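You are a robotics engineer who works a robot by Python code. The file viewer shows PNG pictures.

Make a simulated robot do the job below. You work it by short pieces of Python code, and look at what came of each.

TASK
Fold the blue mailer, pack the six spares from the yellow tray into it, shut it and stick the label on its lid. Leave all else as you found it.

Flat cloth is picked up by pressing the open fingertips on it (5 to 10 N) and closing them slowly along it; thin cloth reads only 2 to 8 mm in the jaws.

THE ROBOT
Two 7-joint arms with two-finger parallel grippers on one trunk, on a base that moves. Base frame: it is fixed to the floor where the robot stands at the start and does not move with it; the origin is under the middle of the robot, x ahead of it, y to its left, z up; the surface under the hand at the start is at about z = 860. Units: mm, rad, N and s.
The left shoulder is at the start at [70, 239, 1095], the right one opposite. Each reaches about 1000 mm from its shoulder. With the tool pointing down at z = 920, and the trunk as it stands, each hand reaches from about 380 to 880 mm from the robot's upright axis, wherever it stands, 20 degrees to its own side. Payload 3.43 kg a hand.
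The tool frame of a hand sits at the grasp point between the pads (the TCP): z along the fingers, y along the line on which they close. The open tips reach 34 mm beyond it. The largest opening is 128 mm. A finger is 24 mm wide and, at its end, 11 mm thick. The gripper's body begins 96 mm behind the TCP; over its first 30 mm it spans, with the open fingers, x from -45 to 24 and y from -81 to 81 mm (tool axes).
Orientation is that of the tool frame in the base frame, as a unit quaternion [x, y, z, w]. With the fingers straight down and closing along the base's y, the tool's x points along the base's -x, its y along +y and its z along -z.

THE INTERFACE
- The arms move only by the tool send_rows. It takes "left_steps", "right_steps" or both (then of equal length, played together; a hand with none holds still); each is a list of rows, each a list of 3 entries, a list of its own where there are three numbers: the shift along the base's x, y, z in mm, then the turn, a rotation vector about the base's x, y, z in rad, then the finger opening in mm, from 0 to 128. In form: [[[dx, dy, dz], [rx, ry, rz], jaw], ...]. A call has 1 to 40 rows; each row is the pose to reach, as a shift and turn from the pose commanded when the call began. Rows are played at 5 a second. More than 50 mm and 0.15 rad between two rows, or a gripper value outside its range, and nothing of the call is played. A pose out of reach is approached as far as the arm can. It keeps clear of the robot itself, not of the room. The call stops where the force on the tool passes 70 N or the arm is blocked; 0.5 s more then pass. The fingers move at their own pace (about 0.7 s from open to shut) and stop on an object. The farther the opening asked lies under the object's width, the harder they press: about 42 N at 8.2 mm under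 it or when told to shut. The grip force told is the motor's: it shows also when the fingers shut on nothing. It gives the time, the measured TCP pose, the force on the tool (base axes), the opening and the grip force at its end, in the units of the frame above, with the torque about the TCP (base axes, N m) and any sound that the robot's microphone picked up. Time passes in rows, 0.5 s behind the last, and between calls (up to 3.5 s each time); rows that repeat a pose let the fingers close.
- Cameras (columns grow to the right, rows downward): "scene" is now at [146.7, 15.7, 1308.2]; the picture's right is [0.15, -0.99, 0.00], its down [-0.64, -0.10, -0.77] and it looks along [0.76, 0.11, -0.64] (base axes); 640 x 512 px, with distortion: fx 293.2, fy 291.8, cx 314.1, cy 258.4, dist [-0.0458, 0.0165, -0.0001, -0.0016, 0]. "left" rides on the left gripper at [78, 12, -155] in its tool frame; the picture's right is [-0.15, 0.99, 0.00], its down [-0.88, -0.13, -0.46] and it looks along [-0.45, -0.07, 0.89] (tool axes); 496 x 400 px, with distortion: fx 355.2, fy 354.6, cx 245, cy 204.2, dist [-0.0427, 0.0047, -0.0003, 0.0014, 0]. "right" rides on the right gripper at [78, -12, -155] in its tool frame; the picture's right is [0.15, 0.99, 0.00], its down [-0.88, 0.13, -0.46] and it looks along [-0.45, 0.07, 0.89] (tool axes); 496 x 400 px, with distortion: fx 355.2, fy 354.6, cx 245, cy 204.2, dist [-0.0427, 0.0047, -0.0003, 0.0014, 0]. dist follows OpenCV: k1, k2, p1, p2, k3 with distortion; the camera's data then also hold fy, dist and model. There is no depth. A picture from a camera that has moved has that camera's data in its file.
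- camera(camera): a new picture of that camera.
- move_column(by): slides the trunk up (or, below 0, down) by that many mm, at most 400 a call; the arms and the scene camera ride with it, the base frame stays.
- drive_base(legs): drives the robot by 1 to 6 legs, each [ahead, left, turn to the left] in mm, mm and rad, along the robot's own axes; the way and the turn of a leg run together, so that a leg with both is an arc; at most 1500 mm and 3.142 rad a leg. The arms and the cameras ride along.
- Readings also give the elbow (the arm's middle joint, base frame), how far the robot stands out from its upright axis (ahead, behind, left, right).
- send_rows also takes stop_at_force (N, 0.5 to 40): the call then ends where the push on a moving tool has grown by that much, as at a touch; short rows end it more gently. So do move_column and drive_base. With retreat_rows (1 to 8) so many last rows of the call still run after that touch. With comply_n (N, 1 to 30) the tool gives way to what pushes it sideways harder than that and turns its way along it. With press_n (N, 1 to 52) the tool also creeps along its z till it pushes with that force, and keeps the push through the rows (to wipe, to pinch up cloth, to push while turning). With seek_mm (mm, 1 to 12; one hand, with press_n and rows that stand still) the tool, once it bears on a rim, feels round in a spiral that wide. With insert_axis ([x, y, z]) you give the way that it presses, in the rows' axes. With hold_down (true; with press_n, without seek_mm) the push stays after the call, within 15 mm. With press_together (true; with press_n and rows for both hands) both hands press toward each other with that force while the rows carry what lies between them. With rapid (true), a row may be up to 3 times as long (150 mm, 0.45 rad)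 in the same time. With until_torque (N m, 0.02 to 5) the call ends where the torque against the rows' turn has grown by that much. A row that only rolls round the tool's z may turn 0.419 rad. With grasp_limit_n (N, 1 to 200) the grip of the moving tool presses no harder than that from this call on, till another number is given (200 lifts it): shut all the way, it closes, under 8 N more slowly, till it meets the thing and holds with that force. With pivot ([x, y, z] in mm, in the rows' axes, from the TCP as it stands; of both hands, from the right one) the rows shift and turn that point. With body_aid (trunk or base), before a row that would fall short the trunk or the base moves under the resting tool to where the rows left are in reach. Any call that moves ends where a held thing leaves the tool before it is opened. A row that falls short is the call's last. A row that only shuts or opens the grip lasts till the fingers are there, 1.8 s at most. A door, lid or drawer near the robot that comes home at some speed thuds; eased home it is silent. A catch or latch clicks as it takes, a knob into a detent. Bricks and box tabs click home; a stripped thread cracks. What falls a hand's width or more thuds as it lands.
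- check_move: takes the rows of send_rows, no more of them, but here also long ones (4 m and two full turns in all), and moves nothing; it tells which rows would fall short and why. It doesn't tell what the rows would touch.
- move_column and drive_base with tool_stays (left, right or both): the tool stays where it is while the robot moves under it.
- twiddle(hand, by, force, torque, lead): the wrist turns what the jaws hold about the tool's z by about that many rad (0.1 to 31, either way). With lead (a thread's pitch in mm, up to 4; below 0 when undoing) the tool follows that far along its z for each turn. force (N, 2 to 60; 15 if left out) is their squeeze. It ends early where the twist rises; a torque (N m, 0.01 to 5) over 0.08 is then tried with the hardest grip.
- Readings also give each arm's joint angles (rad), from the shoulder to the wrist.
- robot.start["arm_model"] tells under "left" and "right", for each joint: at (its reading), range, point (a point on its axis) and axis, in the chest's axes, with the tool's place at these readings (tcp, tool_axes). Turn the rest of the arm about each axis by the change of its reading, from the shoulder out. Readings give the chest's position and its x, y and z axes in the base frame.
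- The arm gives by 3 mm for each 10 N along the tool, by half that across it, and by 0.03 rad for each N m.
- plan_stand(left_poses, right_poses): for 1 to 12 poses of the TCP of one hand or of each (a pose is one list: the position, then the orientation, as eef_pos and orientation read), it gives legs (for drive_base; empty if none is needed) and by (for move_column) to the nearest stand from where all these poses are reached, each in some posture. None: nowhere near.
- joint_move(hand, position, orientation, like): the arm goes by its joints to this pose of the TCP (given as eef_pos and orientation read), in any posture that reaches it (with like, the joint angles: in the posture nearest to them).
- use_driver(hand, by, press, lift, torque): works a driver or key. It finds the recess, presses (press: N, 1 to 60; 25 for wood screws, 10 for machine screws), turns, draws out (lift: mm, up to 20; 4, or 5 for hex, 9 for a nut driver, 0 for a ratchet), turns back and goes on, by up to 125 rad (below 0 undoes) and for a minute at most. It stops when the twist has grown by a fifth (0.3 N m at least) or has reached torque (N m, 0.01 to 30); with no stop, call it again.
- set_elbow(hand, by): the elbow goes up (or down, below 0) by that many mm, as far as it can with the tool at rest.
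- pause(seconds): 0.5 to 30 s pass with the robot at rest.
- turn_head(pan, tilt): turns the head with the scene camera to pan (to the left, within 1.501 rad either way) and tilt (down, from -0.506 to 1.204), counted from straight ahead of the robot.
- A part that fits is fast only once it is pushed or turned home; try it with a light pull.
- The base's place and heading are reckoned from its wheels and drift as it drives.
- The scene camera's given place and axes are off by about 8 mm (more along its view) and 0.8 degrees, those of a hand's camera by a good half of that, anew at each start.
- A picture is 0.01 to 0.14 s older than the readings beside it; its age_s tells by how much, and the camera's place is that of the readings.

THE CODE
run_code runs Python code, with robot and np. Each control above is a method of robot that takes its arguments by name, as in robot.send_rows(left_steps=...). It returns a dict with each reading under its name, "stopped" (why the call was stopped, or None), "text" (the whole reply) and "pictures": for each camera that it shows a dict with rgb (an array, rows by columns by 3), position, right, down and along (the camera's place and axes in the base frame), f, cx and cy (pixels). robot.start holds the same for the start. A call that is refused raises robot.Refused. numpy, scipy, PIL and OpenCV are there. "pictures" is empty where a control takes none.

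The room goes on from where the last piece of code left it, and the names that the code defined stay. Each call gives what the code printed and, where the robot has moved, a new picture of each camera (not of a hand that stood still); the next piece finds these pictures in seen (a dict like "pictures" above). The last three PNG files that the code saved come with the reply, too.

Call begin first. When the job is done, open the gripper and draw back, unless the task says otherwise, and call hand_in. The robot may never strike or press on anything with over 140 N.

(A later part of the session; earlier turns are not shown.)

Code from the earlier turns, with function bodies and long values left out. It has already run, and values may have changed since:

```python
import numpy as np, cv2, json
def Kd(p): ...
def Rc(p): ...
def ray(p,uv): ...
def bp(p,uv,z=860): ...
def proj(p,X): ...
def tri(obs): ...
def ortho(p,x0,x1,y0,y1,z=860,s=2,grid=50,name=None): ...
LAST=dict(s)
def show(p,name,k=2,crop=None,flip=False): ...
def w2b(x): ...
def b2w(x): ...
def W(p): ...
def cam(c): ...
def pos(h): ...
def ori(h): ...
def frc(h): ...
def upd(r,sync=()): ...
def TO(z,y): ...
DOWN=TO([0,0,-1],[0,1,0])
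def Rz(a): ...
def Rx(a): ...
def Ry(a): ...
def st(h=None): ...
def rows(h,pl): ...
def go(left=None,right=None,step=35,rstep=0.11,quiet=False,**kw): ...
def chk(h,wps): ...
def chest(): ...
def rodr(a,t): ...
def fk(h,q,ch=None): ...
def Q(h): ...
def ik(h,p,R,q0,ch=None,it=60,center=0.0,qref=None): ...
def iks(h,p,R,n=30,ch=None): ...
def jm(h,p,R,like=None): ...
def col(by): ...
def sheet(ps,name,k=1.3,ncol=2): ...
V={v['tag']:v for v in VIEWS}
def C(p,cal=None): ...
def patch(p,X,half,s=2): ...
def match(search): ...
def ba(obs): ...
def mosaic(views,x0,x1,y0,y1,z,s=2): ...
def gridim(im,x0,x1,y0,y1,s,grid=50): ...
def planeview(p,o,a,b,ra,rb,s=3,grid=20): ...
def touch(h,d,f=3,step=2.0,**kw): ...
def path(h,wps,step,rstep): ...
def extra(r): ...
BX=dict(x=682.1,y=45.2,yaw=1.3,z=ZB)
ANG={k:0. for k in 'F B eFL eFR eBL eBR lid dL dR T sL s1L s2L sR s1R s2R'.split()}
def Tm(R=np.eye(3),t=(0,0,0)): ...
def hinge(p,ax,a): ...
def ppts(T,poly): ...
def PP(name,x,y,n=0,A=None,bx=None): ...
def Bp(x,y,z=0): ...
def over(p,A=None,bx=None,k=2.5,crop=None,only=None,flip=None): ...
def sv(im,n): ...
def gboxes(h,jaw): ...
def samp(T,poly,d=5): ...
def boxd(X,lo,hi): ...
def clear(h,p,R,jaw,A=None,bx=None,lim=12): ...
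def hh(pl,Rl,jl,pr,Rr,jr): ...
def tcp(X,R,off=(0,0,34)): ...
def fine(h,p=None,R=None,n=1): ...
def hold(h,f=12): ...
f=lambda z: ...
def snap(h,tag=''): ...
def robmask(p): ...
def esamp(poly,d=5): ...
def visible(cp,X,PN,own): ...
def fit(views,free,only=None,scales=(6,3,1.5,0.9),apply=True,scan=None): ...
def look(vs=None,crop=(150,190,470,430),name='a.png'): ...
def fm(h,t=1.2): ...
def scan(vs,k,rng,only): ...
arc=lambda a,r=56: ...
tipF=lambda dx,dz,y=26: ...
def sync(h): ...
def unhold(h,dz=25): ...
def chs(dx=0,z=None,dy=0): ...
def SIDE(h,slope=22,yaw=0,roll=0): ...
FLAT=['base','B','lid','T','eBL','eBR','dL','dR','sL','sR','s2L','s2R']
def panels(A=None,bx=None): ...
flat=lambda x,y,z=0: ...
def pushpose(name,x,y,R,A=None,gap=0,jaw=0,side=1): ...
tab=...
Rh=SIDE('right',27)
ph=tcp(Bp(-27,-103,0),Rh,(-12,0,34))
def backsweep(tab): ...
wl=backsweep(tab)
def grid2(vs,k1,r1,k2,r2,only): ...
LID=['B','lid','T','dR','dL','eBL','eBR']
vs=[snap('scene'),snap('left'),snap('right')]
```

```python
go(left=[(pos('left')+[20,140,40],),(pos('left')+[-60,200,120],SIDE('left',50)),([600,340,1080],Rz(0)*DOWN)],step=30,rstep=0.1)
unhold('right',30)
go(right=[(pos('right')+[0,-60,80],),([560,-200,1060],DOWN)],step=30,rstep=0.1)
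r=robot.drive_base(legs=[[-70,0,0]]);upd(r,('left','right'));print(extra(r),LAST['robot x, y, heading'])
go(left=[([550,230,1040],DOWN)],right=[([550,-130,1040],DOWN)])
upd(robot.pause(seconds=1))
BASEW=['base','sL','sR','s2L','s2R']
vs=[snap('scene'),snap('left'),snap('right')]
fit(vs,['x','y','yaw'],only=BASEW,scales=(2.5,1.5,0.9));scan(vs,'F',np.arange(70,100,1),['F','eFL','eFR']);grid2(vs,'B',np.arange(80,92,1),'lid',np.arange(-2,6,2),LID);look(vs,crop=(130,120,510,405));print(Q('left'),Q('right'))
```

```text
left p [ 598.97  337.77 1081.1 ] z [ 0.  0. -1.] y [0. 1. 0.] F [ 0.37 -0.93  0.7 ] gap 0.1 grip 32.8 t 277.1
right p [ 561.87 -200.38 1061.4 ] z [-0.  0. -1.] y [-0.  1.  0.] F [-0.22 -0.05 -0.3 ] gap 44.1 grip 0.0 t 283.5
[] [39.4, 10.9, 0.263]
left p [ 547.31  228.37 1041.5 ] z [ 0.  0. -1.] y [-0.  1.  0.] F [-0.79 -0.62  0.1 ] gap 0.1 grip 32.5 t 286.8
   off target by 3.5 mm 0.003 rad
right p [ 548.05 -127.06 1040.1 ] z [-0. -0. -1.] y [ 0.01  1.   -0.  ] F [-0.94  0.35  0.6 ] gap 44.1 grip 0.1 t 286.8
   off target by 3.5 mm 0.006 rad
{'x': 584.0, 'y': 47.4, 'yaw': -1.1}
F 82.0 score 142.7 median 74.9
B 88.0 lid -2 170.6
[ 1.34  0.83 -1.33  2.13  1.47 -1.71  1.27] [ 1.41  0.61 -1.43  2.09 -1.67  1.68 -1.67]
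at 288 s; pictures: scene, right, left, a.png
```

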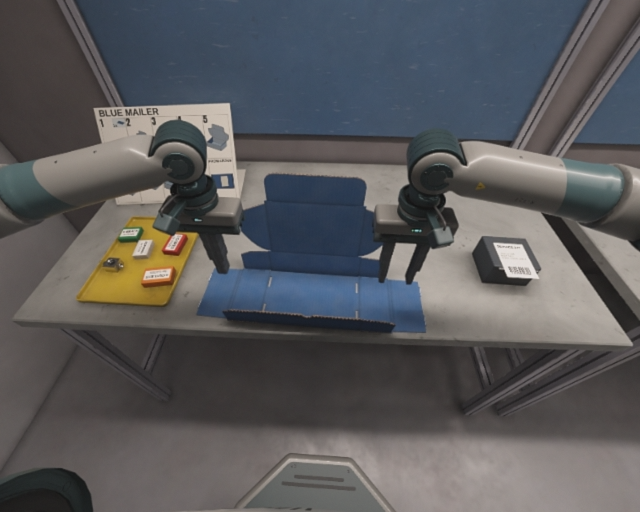

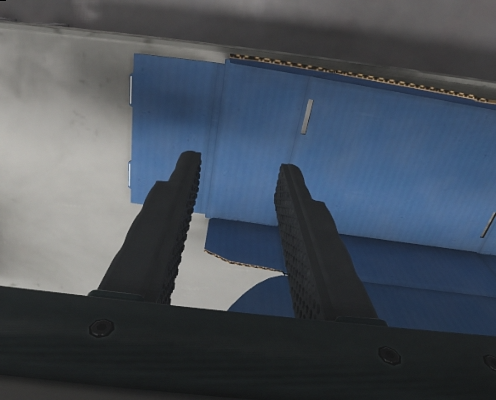

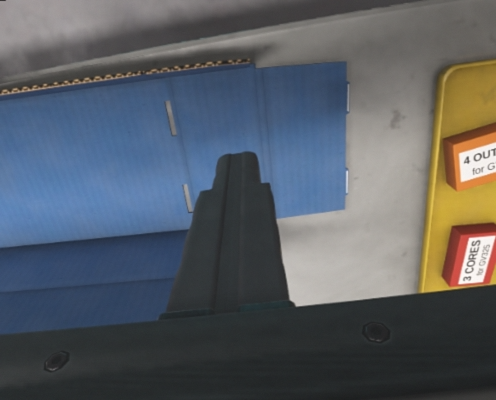

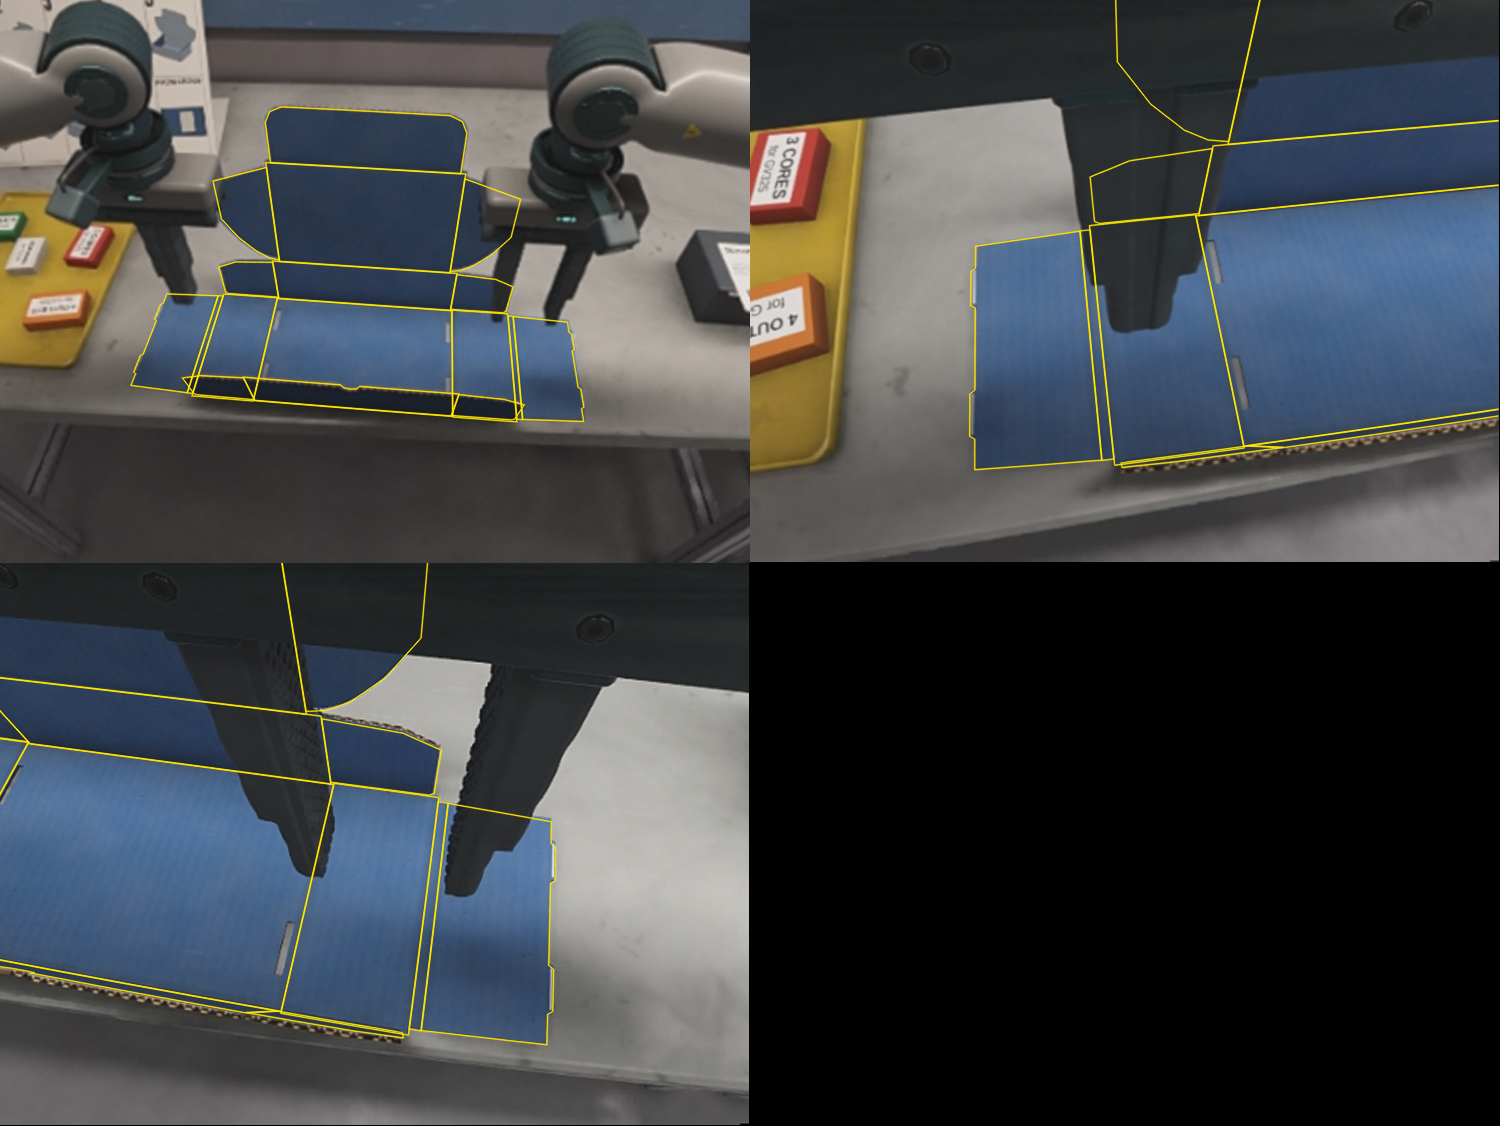

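```python
ANG.update(B=86.5,lid=0)
RB=Rz(BX['yaw'])
Rh=RB*Ry(-5)*DOWN;ph=tcp(Bp(8,-42,0),Rh,(12,0,34));jh=100
print('hold',clear('right',ph,Rh,jh,dict(F=140,B=96),lim=30))
Rt=RB*Rx(-28)*Ry(-12)*Rz(-90)*DOWN
def fw(a,gap=0): return pushpose('F',-79-52,28,Rt,dict(F=a),gap)
for a in(82,100,120,138): print(a,fw(a),clear('left',fw(a),Rt,0,dict(F=a)),hh(fw(a),Rt,0,ph,Rh,jh))
chk('left',[(fw(82,12)+[0,0,70],Rt),(fw(82,12),Rt)]+[(fw(a),Rt) for a in(100,120,138)])
def earpath(k,angs,r=50,hz=26):
    h='left' if k[2]=='L' else 'right';g=1 if h=='left' else -1;f=-1 if k[1]=='F' else 1;out=[]
    for e in angs:
        t=np.clip(e/135,0,1)
        if f>0: R=SIDE(h,40,g*(-4+30*t))
        else: R=SIDE(h,62,g*(12-22*t))
        out.append((pushpose(k,f*(79+hz),g*(118.4+r),R,{k:e}),R))
    return h,out
for k in('eFL','eBL'):
    angs=[-15,0,30,60,90,115,137];h,w=earpath(k,angs)
    for e,(p,R) in zip(angs,w): print(k,e,p,clear(h,p,R,0,{k:max(e,0),'F':88},lim=14),hh(p,R,0,ph,Rh,jh))
    chk(h,w)
```

```text
hold {'base': (0.3, 'f+'), 'F': (26.1, 'f-u'), 'lid': (10.4, 'side'), 'T': (18.5, 'wr'), 'eFR': (29.4, 'f-u'), 'dR': (25.6, 'body'), 'sR': (17.3, 'f-'), 'table': (3.1, 'f+')}
82 [476.99  93.02 942.21] {'F': (3.3, 'f+')} (63.5, 'body', 'body')
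100 [493.82  92.7  946.44] {'F': (3.8, 'f+')} (54.4, 'body', 'body')
120 [512.56  92.35 944.86] {'F': (3.5, 'f+')} (47.3, 'body', 'body')
138 [528.81  92.04 937.13] {'F': (3.8, 'f+')} (41.5, 'f+', 'f+u')
every row is in reach
eFL -15 [475.25 228.14 915.48] {'eFL': (13.8, 'f-u')} (165.2, 'f-', 'f+u')
eFL 0 [485.13 233.29 916.85] {'eFL': (6.5, 'f-')} (163.8, 'f-', 'f+u')
eFL 30 [511.62 235.7  920.38] {'eFL': (6.1, 'f-')} (152.8, 'f-', 'f+u')
eFL 60 [538.07 223.12 923.94] {'eFL': (5.7, 'f-')} (131.2, 'f-', 'f+u')
eFL 90 [554.38 196.5  926.11] {'eFL': (3.2, 'f-')} (100.8, 'f-', 'f+u')
eFL 115 [557.24 175.78 926.41] {'eFL': (1.5, 'f+')} (80.1, 'f-', 'f+u')
eFL 137 [552.58 157.59 925.68] {'eFL': (0.7, 'f+')} (65.4, 'f-', 'f+u')
every row is in reach
eBL -15 [697.11 234.14 909.55] {'eBL': (10.9, 'f+u')} (148.6, 'f+', 'f+u')
eBL 0 [685.12 239.88 910.29] {'eBL': (3.2, 'f+')} (148.4, 'f+', 'f+u')
eBL 30 [656.6  242.13 911.85] {'eBL': (3.7, 'f+')} (141.3, 'f+', 'f+u')
eBL 60 [628.63 229.65 913.36] {'eBL': (3.7, 'f+')} (124.0, 'f+', 'f+u')
eBL 90 [610.39 203.69 914.26] {'eBL': (3.8, 'f+')} (97.1, 'f+', 'f+u')
eBL 115 [607.52 178.38 914.26] {'eBL': (3.4, 'f-')} (71.9, 'f+', 'f+u')
eBL 137 [611.24 161.3  913.9 ] {'eBL': (3.8, 'f-')} (55.4, 'f+', 'f+u')
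every row is in reach
at 288 s; pictures: scene
```

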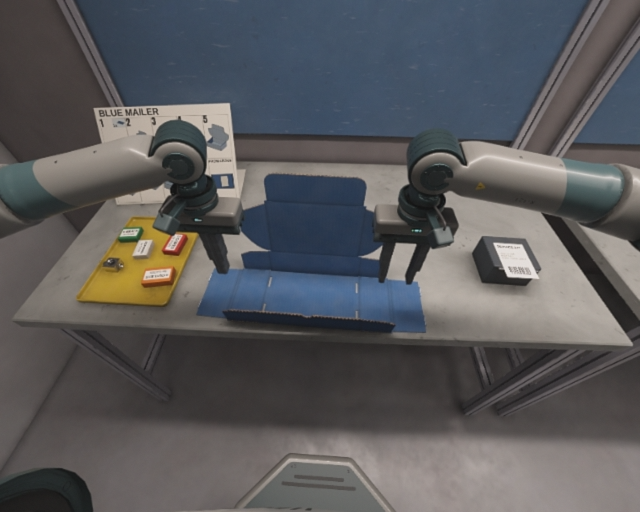

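```python
go(right=[(ph+[-15,0,110],Rh,jh),(ph+[0,0,30],Rh,jh),(ph+[0,0,5],Rh,jh)],left=[(fw(82,14)+[0,20,80],Rt,0),(fw(82,14),Rt,0)],step=25)
hold('right',24)
go(left=[(fw(a),Rt) for a in np.linspace(82,139,9)],step=8);st('right')
ANG['F']=138
vs=[snap('scene'),snap('left'),snap('right')];scan(vs,'F',np.arange(125,148,1),['F','eFL','eFR'])
go(left=[(fw(a),Rt) for a in np.linspace(130,70,7)],step=10,quiet=True);upd(robot.pause(seconds=0.6))
vs=[snap('scene'),snap('left'),snap('right')];scan(vs,'F',np.arange(75,100,1),['F','eFL','eFR']);fit(vs,['x','y','yaw'],only=BASEW,scales=(2,1.5,0.9));look(vs,crop=(130,120,510,405));
```

```text
left p [461.83  94.55 940.3 ] z [ 0.2  -0.46 -0.86] y [0.98 0.08 0.18] F [ 0.16 -0.56 -0.1 ] gap 0.1 grip 32.7 t 292.6
right p [597.37   5.41 902.8 ] z [ 0.09  0.   -1.  ] y [0.02 1.   0.  ] F [ 0.08 -0.85  0.1 ] gap 100.1 grip 0.0 t 292.6
[]
right p [596.94   6.14 898.1 ] z [ 0.08 -0.   -1.  ] y [ 0.02  1.   -0.  ] F [-1.83 -5.31 24.3 ] gap 100.2 grip 0.3 t 294.1
left p [524.66  91.5  938.3 ] z [ 0.19 -0.46 -0.87] y [0.98 0.08 0.18] F [-5.68  1.61 -1.1 ] gap 0.1 grip 32.7 t 296.5
   off target by 5.3 mm 0.008 rad
right p [597.09   6.31 898.2 ] z [ 0.08 -0.   -1.  ] y [0.02 1.   0.  ] F [-1.41 -5.32 23.2 ] gap 100.2 grip 0.2 t 296.5
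F 130.0 score 100.9 median 56.5
F 89.0 score 70.0 median 37.7
{'x': 583.5, 'y': 46.8, 'yaw': -1.2}
at 300 s; pictures: scene, right, left, a.png
```

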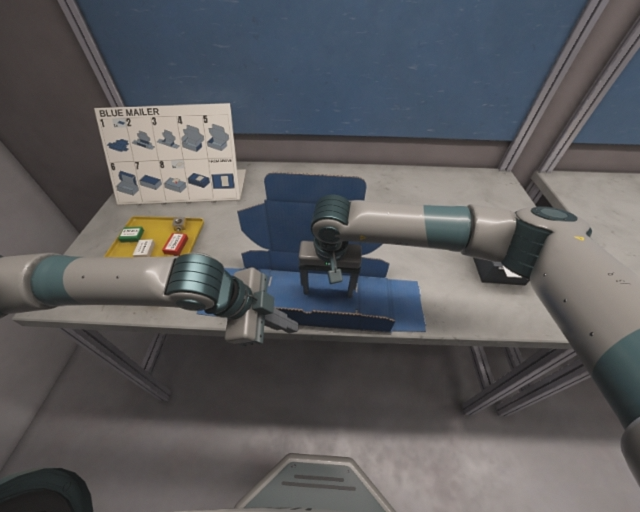

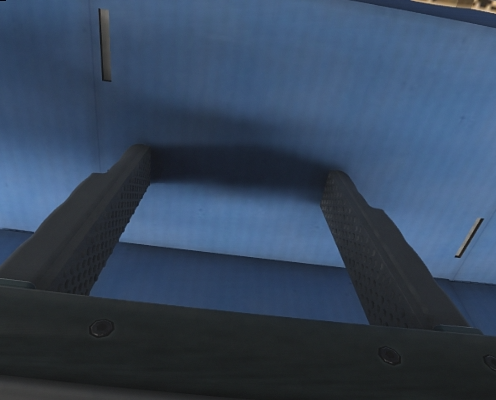

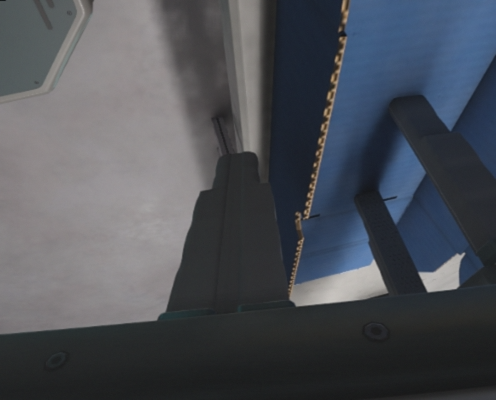

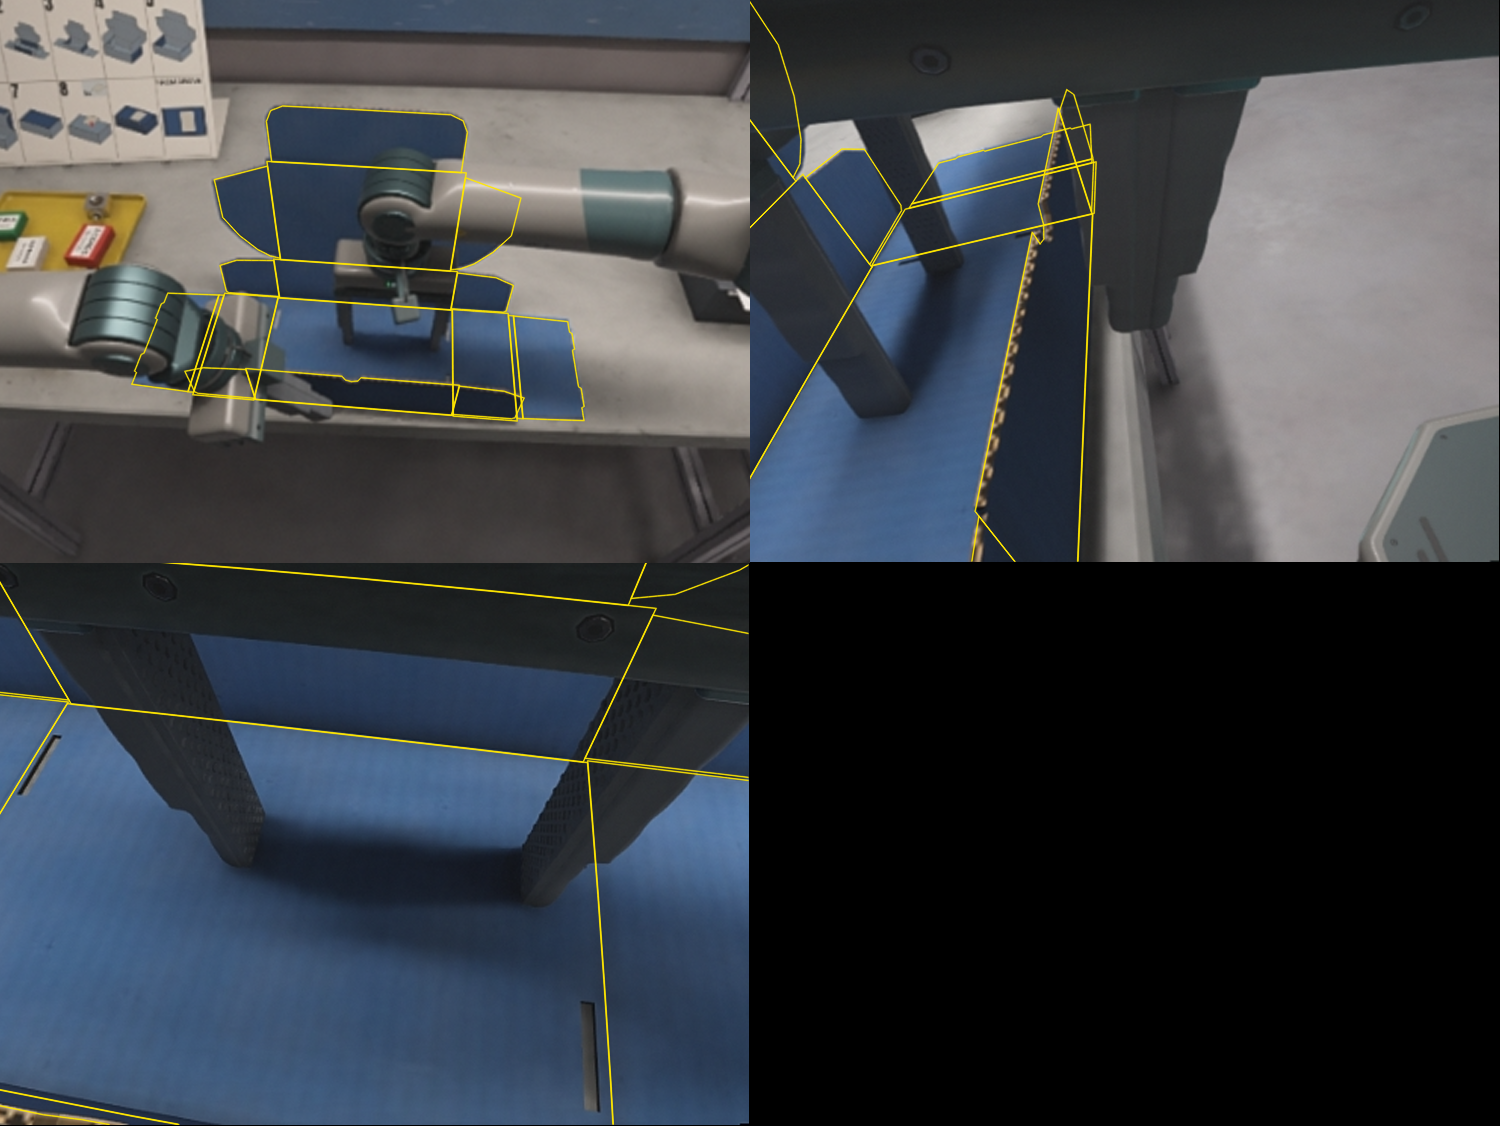

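```python
ANG['F']=88
angs=[-15,0,20,40,60,80,100,118,134]
h,w=earpath('eFL',angs)
go(left=[(pos('left')+[-5,90,60],),([480,240,1010],Rx(-20)*DOWN),(w[0][0]+[0,10,70],w[0][1]),w[0]],step=25)
go(left=w[1:],step=8);st('right')
ANG['eFL']=132
vs=[snap('scene'),snap('left'),snap('right')];scan(vs,'eFL',np.arange(110,146,1),['eFL']);look(vs,crop=(170,190,430,385),name='b.png')
go(left=w[7:2:-1],step=12,quiet=True);upd(robot.pause(seconds=0.6))
vs=[snap('scene'),snap('left'),snap('right')];scan(vs,'eFL',np.arange(60,110,1),['eFL']);scan(vs,'F',np.arange(75,100,1),['F','eFL','eFR']);look(vs,crop=(170,190,430,385));
```

```text
left p [475.07 228.34 919.2 ] z [ 0.08 -0.46 -0.88] y [-0.98 -0.19  0.01] F [-0.36  0.2   0.1 ] gap 0.1 grip 32.5 t 308.5
left p [555.16 163.37 922.3 ] z [-0.1  -0.46 -0.88] y [-0.98  0.19  0.01] F [-1.5   1.74  0.2 ] gap 0.1 grip 32.8 t 313.1
   off target by 4.2 mm 0.008 rad
right p [597.24   6.48 898.1 ] z [ 0.08 -0.   -1.  ] y [0.02 1.   0.  ] F [-1.25 -5.88 24.5 ] gap 100.2 grip 0.3 t 313.1
eFL 128.0 score 22.0 median 9.4
eFL 83.0 score 28.4 median 6.4
F 82.0 score 81.4 median 70.4
at 316 s; pictures: scene, left, b.png, a.png
```

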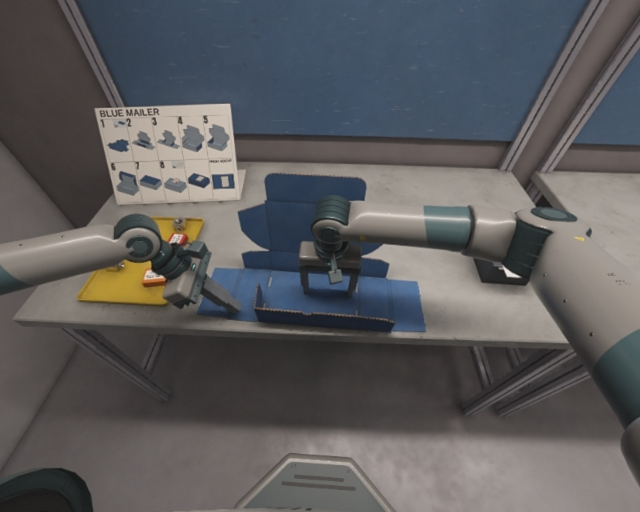

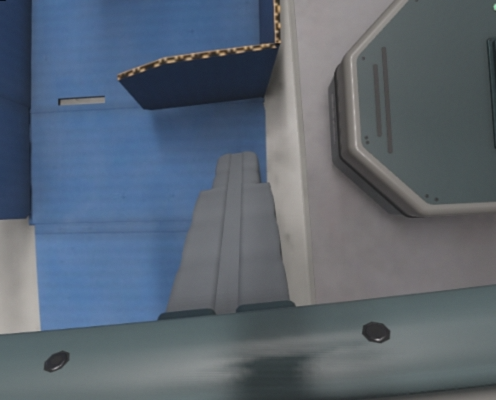

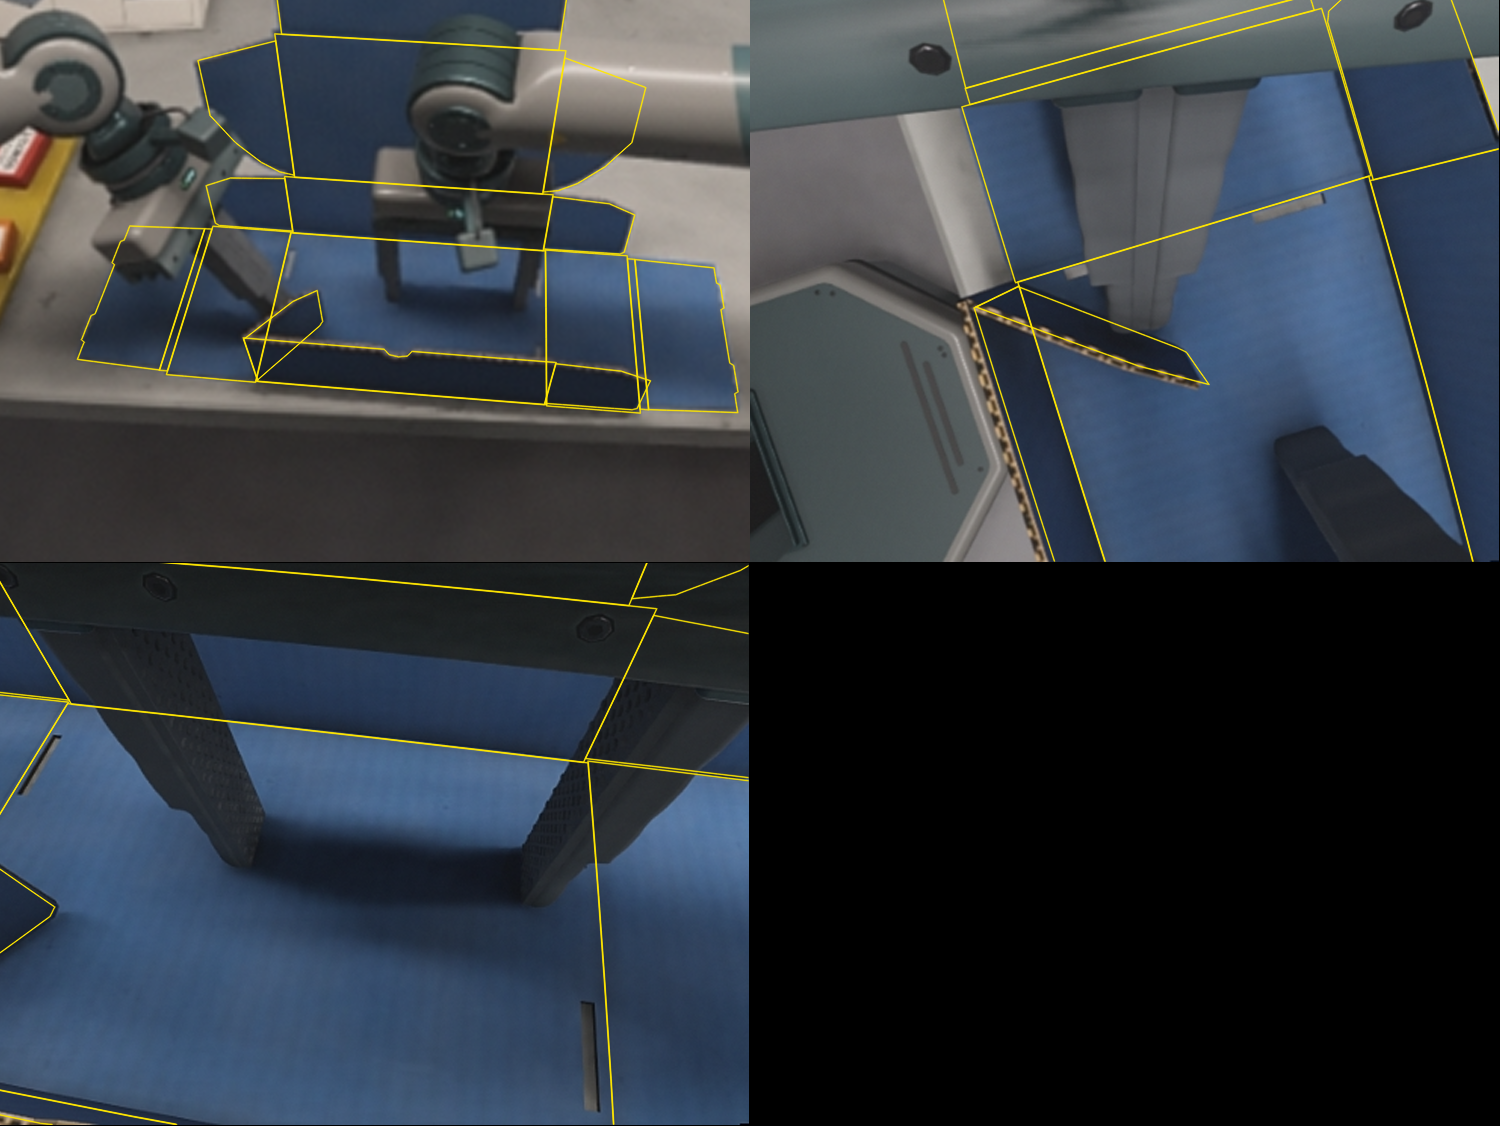

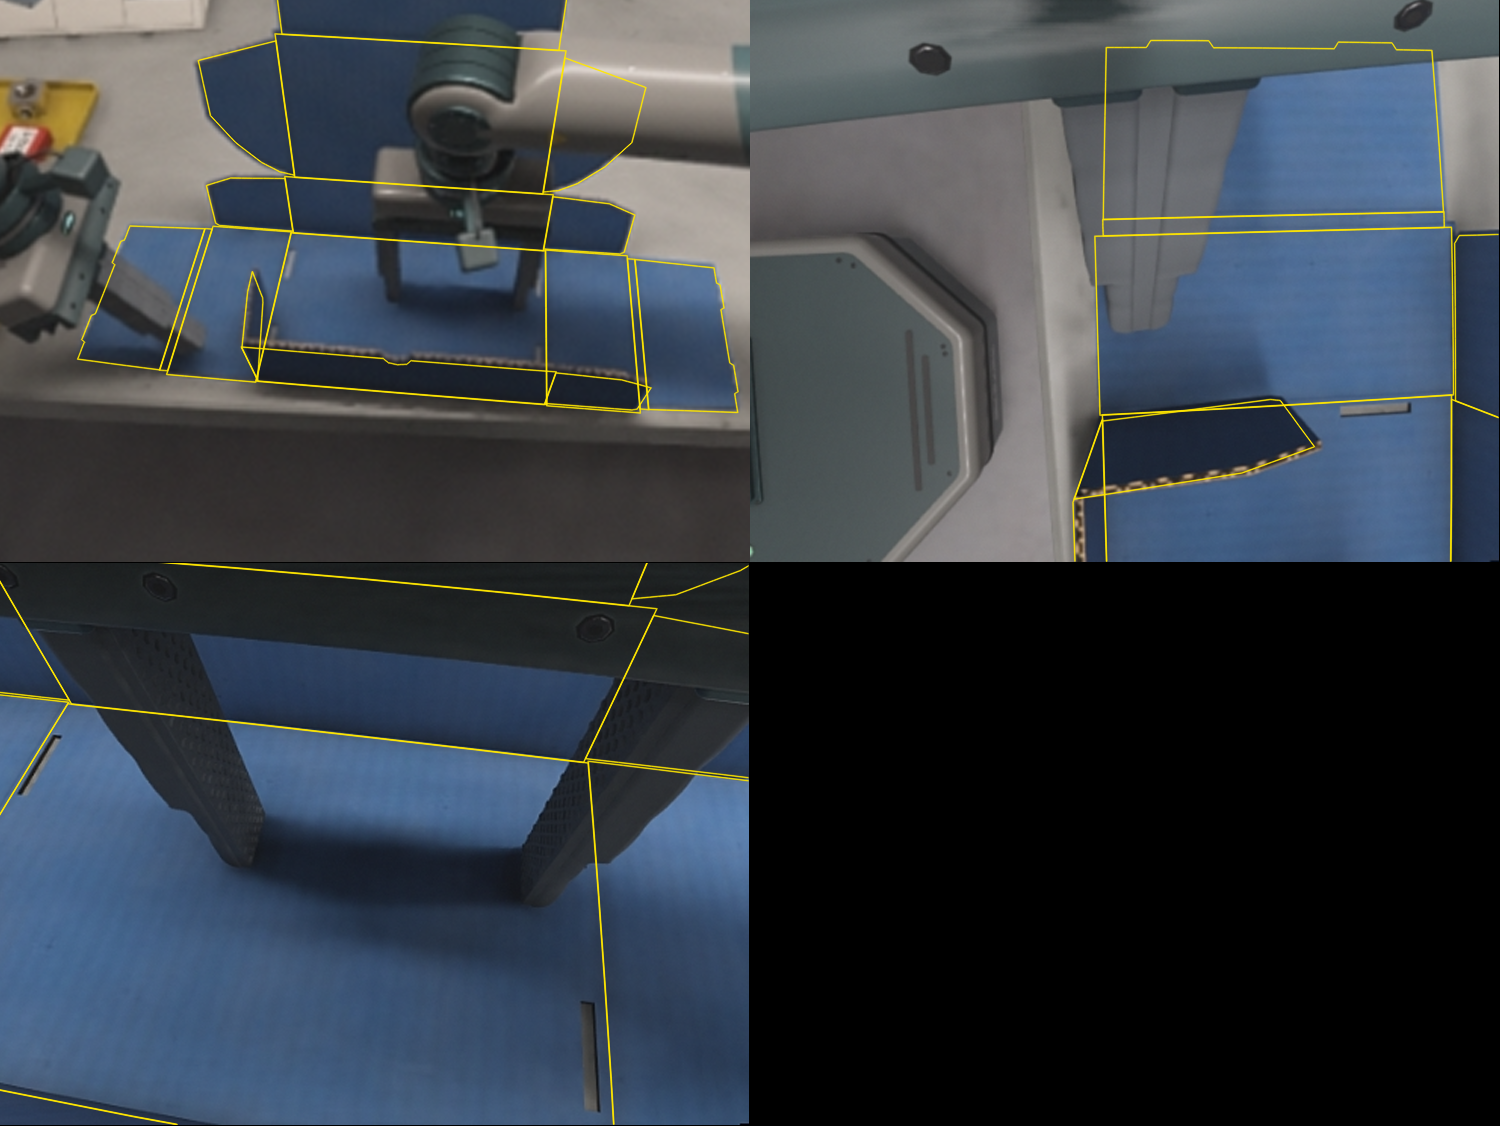

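```python
ANG['F']=88
h,w=earpath('eFL',[40,60,80,100,120,138])
go(left=w[1:],step=10,quiet=True);go(left=w[4:0:-1],step=14,quiet=True)
vs=[snap('scene'),snap('left'),snap('right')];scan(vs,'eFL',np.arange(75,100,1),['eFL'])
angs=[-18,0,20,40,60,80,100,120,138]
h,w=earpath('eBL',angs)
way=[(pos('left')+[0,45,10],),(w[0][0]+[-40,62,10],w[0][1]),(w[0][0]+[0,62,5],w[0][1]),w[0]]
pl=path('left',way,10,0.1);print([c for c in (clear('left',p,R,0,lim=10) for p,R,j in pl) if c])
go(left=way,step=20)
go(left=w[1:],step=8);st('right')
ANG['eBL']=135
vs=[snap('scene'),snap('left'),snap('right')];scan(vs,'eBL',np.arange(110,146,1),['eBL'])
go(left=w[7:2:-1],step=12,quiet=True);upd(robot.pause(seconds=1.5))
vs=[snap('scene'),snap('left'),snap('right')];scan(vs,'eBL',np.arange(60,110,1),['eBL']);look(vs,crop=(170,150,450,360));
```

```text
eFL 88.0 score 24.1 median 10.6
[]
left p [698.04 231.74 909.8 ] z [-0.07 -0.76 -0.65] y [-1.    0.09  0.  ] F [ 0.34 -0.3  -0.6 ] gap 0.1 grip 33.1 t 324.7
left p [608.82 162.03 914.6 ] z [ 0.32 -0.69 -0.65] y [-0.91 -0.42 -0.  ] F [-0.84  1.88  0.4 ] gap 0.1 grip 32.6 t 329.8
   off target by 3.2 mm 0.004 rad
right p [597.8    6.64 896.8 ] z [ 0.08 -0.   -1.  ] y [ 0.02  1.   -0.  ] F [-1.32 -5.75 24.2 ] gap 100.2 grip 0.1 t 329.8
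eBL 133.0 score 32.8 median 24.2
eBL 83.0 score 37.4 median 19.5
at 334 s; pictures: scene, left, a.png
```

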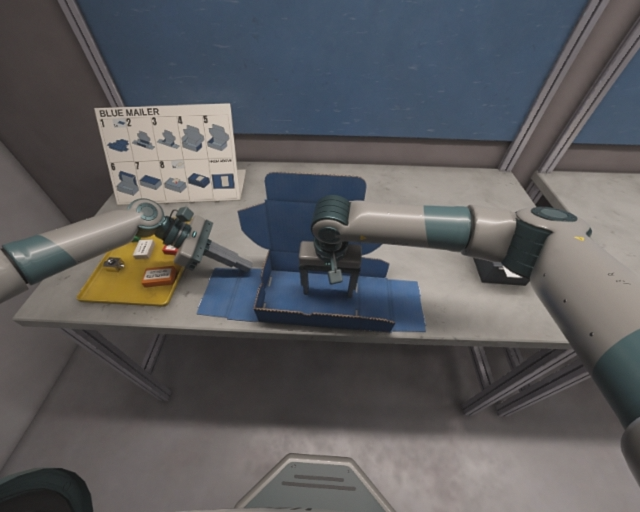

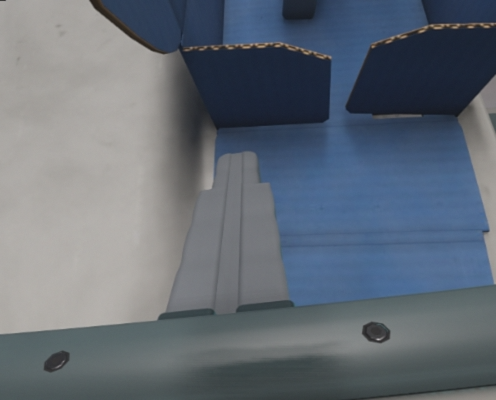

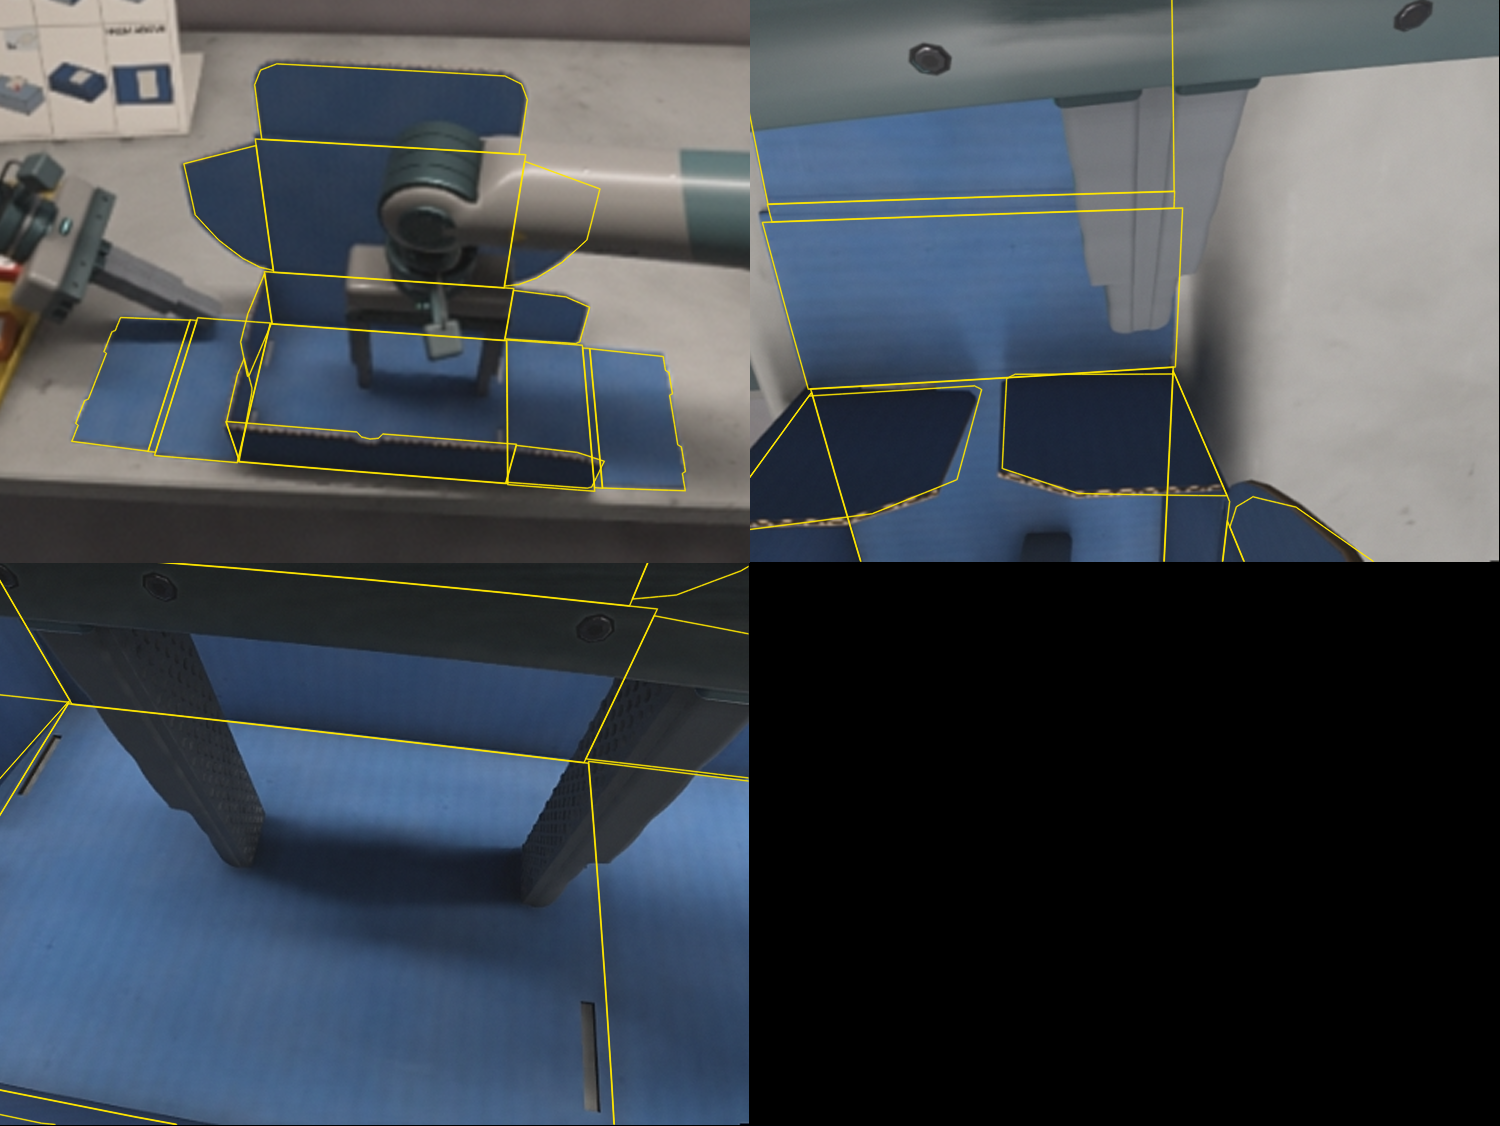

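```python
ANG.update(eFL=87,eBL=86,F=86)
go(left=[(pos('left')+[-40,60,80],),([540,330,1060],DOWN)],step=30)
unhold('right',30)
go(right=[(pos('right')+[-25,0,90],),([520,-200,1050],DOWN,0)],step=30)
vs=[snap('scene'),snap('left'),snap('right')]
fit(vs,['x','y','yaw'],only=BASEW,scales=(2,1.5,0.9));scan(vs,'F',np.arange(78,95,1),['F','eFL','eFR'])
RB=Rz(BX['yaw'])
Rh=RB*Ry(-5)*DOWN;ph=tcp(Bp(0,25,0),Rh,(12,0,34));jh=90
print(clear('left',ph,Rh,jh,dict(B=96),lim=25))
for k in('eFR','eBR'):
    angs=[-15,0,60,90,140];h,w=earpath(k,angs)
    for e,(p,R) in zip(angs,w): print(k,e,p,clear(h,p,R,0,{k:max(e,0)},lim=14),hh(ph,Rh,jh,p,R,0))
    chk(h,w)
look(vs,crop=(170,150,450,360));
```

```text
left p [ 539.15  331.54 1059.6 ] z [ 0.01 -0.   -1.  ] y [ 0.  1. -0.] F [-0.58  0.15  0.4 ] gap 0.1 grip 33.1 t 338.8
right p [ 521.47 -201.33 1049.9 ] z [-0. -0. -1.] y [ 0.  1. -0.] F [-0.79  0.52 -0.6 ] gap 0.0 grip 32.6 t 343.2
{'x': 582.7, 'y': 47.5, 'yaw': -1.2}
F 85.0 score 145.3 median 120.1
{'base': (0.1, 'f+'), 'lid': (18.4, 'side'), 'table': (3.1, 'f+')}
eFR -15 [ 468.17 -128.89  917.01] {'eFR': (9.8, 'f+u')} (150.0, 'f-u', 'f+')
eFR 0 [ 478.09 -134.42  917.89] {'eFR': (3.2, 'f+')} (148.5, 'f-u', 'f+')
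eFR 60 [ 531.53 -126.23  922.32] {'eFR': (3.5, 'f+')} (116.9, 'f-u', 'f+')
eFR 90 [ 548.91 -100.37  923.67] {'eFR': (3.3, 'f+')} (87.1, 'f-u', 'f+')
eFR 140 [547.57 -59.21 923.3 ] {'eFR': (3.1, 'f-')} (49.3, 'f-u', 'f+')
every row is in reach
eBR -15 [ 688.41 -143.51  909.55] {'eBR': (10.9, 'f-u')} (142.2, 'f-u', 'f-')
eBR 0 [ 676.2  -148.78  910.29] {'eBR': (3.2, 'f-')} (140.9, 'f-u', 'f-')
eBR 60 [ 620.16 -136.35  913.36] {'eBR': (3.7, 'f-')} (112.9, 'f-u', 'f-')
eBR 90 [ 602.94 -109.7   914.26] {'eBR': (3.7, 'f-')} (85.2, 'f-u', 'f-')
eBR 140 [606.7  -65.36 913.83] {'eBR': (3.4, 'f+')} (43.0, 'f-u', 'f-')
every row is in reach
at 343 s; pictures: scene, right, left, a.png
```

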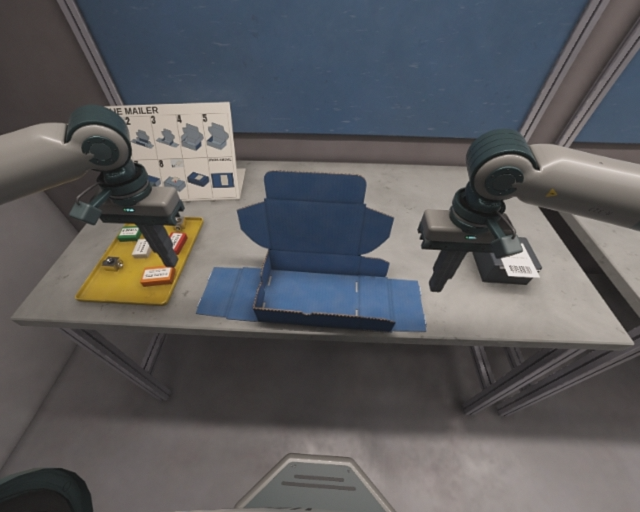

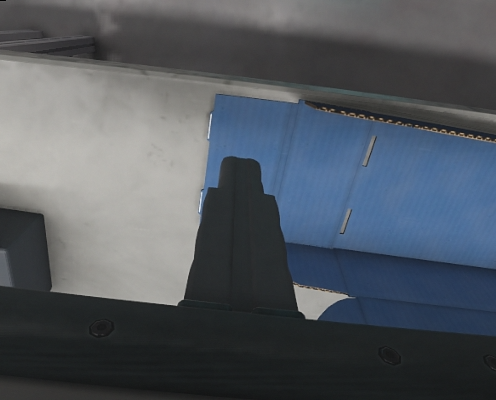

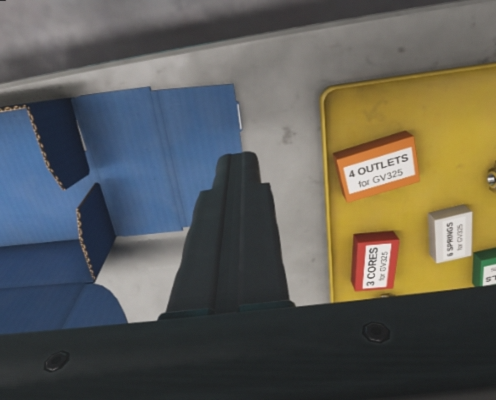

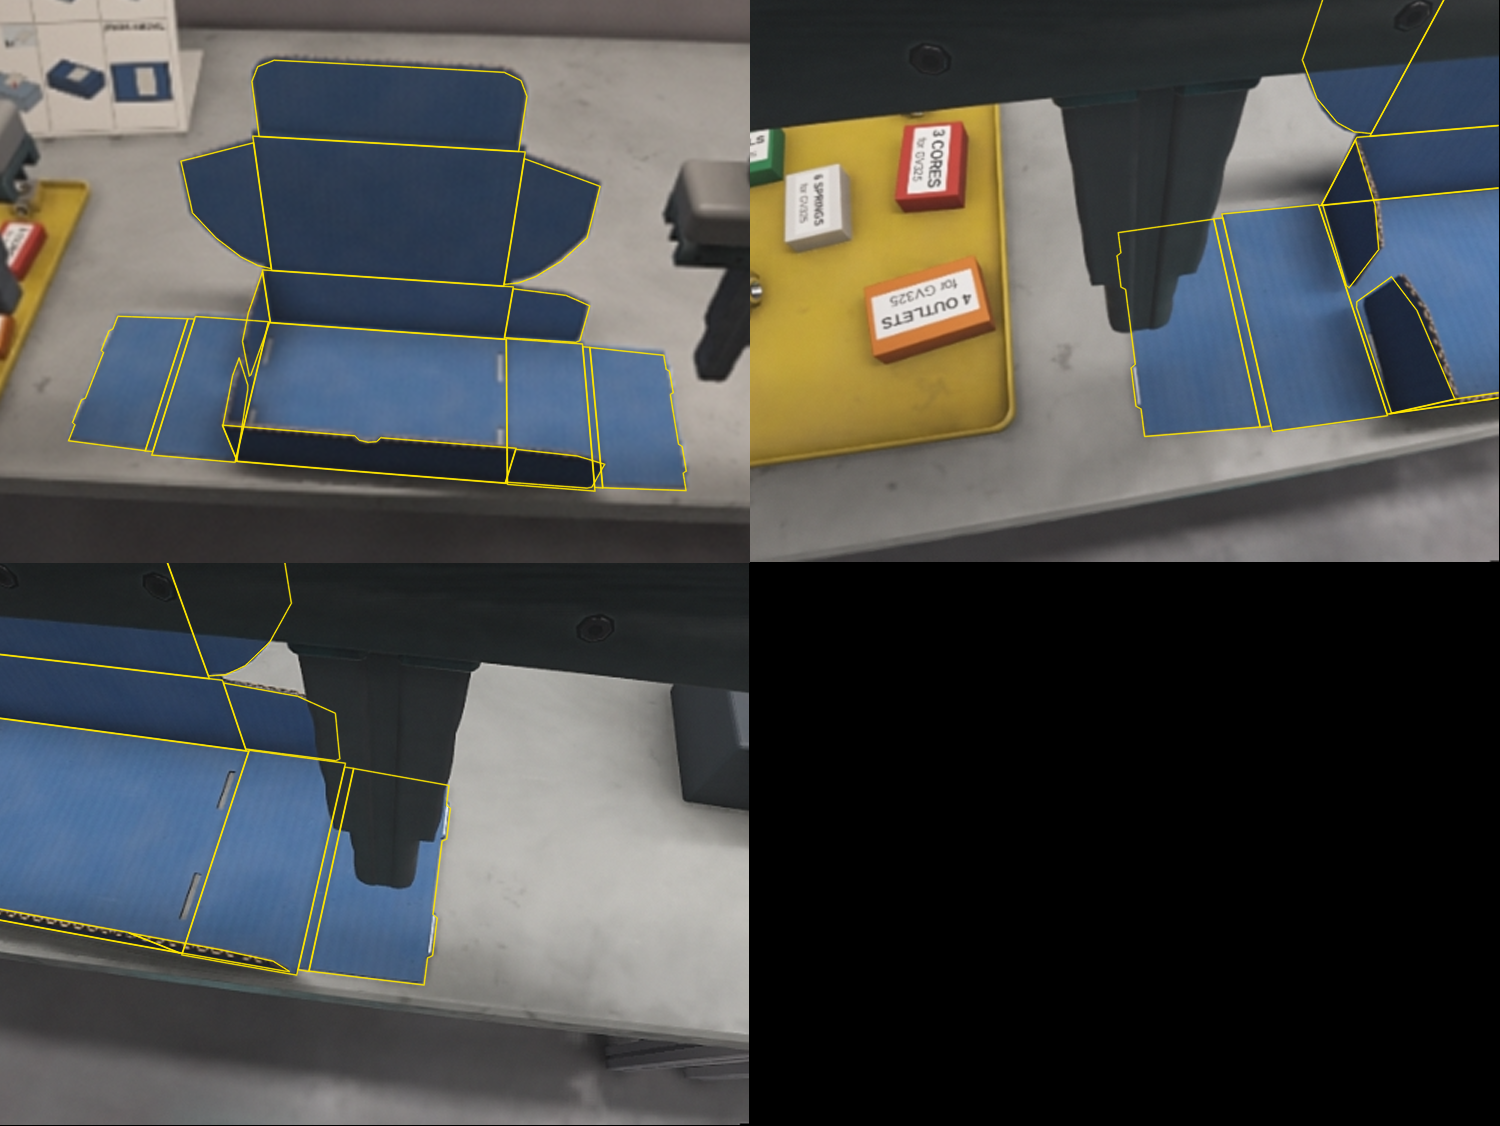

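```python
for a,b in(((141,80),(133,135)),((281,103),(283,157)),((259,215),(258,231)),((137,198),(141,215)),((170,44),(157,108)),((265,61),(257,122)),((241,190),(241,216)),((160,178),(162,207))):
    print(tri([(C(V['R6']),a),(C(V['R7']),b)]))
go(left=[([530,200,1040],Rh,jh),(ph+[-15,0,125],Rh,jh),(ph+[0,0,30],Rh,jh),(ph+[0,0,5],Rh,jh)],step=25)
hold('left',22)
```

```text
(array([ 656.37, -523.77,  934.16]), [np.float64(0.9685413129625284), np.float64(1.0189219365828837)])
(array([ 657.8 , -405.92,  934.49]), [np.float64(1.7103507956345618), np.float64(1.8072458250731058)])
(array([ 767.49, -406.97,  933.8 ]), [np.float64(0.5458942967547594), np.float64(0.5148931739566562)])
(array([ 767.14, -527.2 ,  931.85]), [np.float64(0.47237106772542276), np.float64(0.4444993653324142)])
(array([ 625.41, -502.21,  936.41]), [np.float64(0.015301965615229961), np.float64(0.016835859285978815)])
(array([ 627.23, -428.49,  934.14]), [np.float64(2.5135453000160433), np.float64(2.772964723849225)])
(array([ 742.38, -428.19,  935.64]), [np.float64(0.8599833616941893), np.float64(0.8271876607676992)])
(array([ 739.87, -503.98,  938.44]), [np.float64(0.4163667965671348), np.float64(0.3990388307963617)])
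left p [589.5   72.28 902.1 ] z [ 0.09 -0.   -1.  ] y [0.02 1.   0.  ] F [ 0.07 -0.12 -0.3 ] gap 89.7 grip 0.0 t 347.7
[]
left p [590.47  74.4  897.3 ] z [ 0.09 -0.   -1.  ] y [ 0.02  1.   -0.  ] F [-1.95  2.38 22.1 ] gap 89.9 grip 0.0 t 349.1
at 349 s; pictures: scene, left
```

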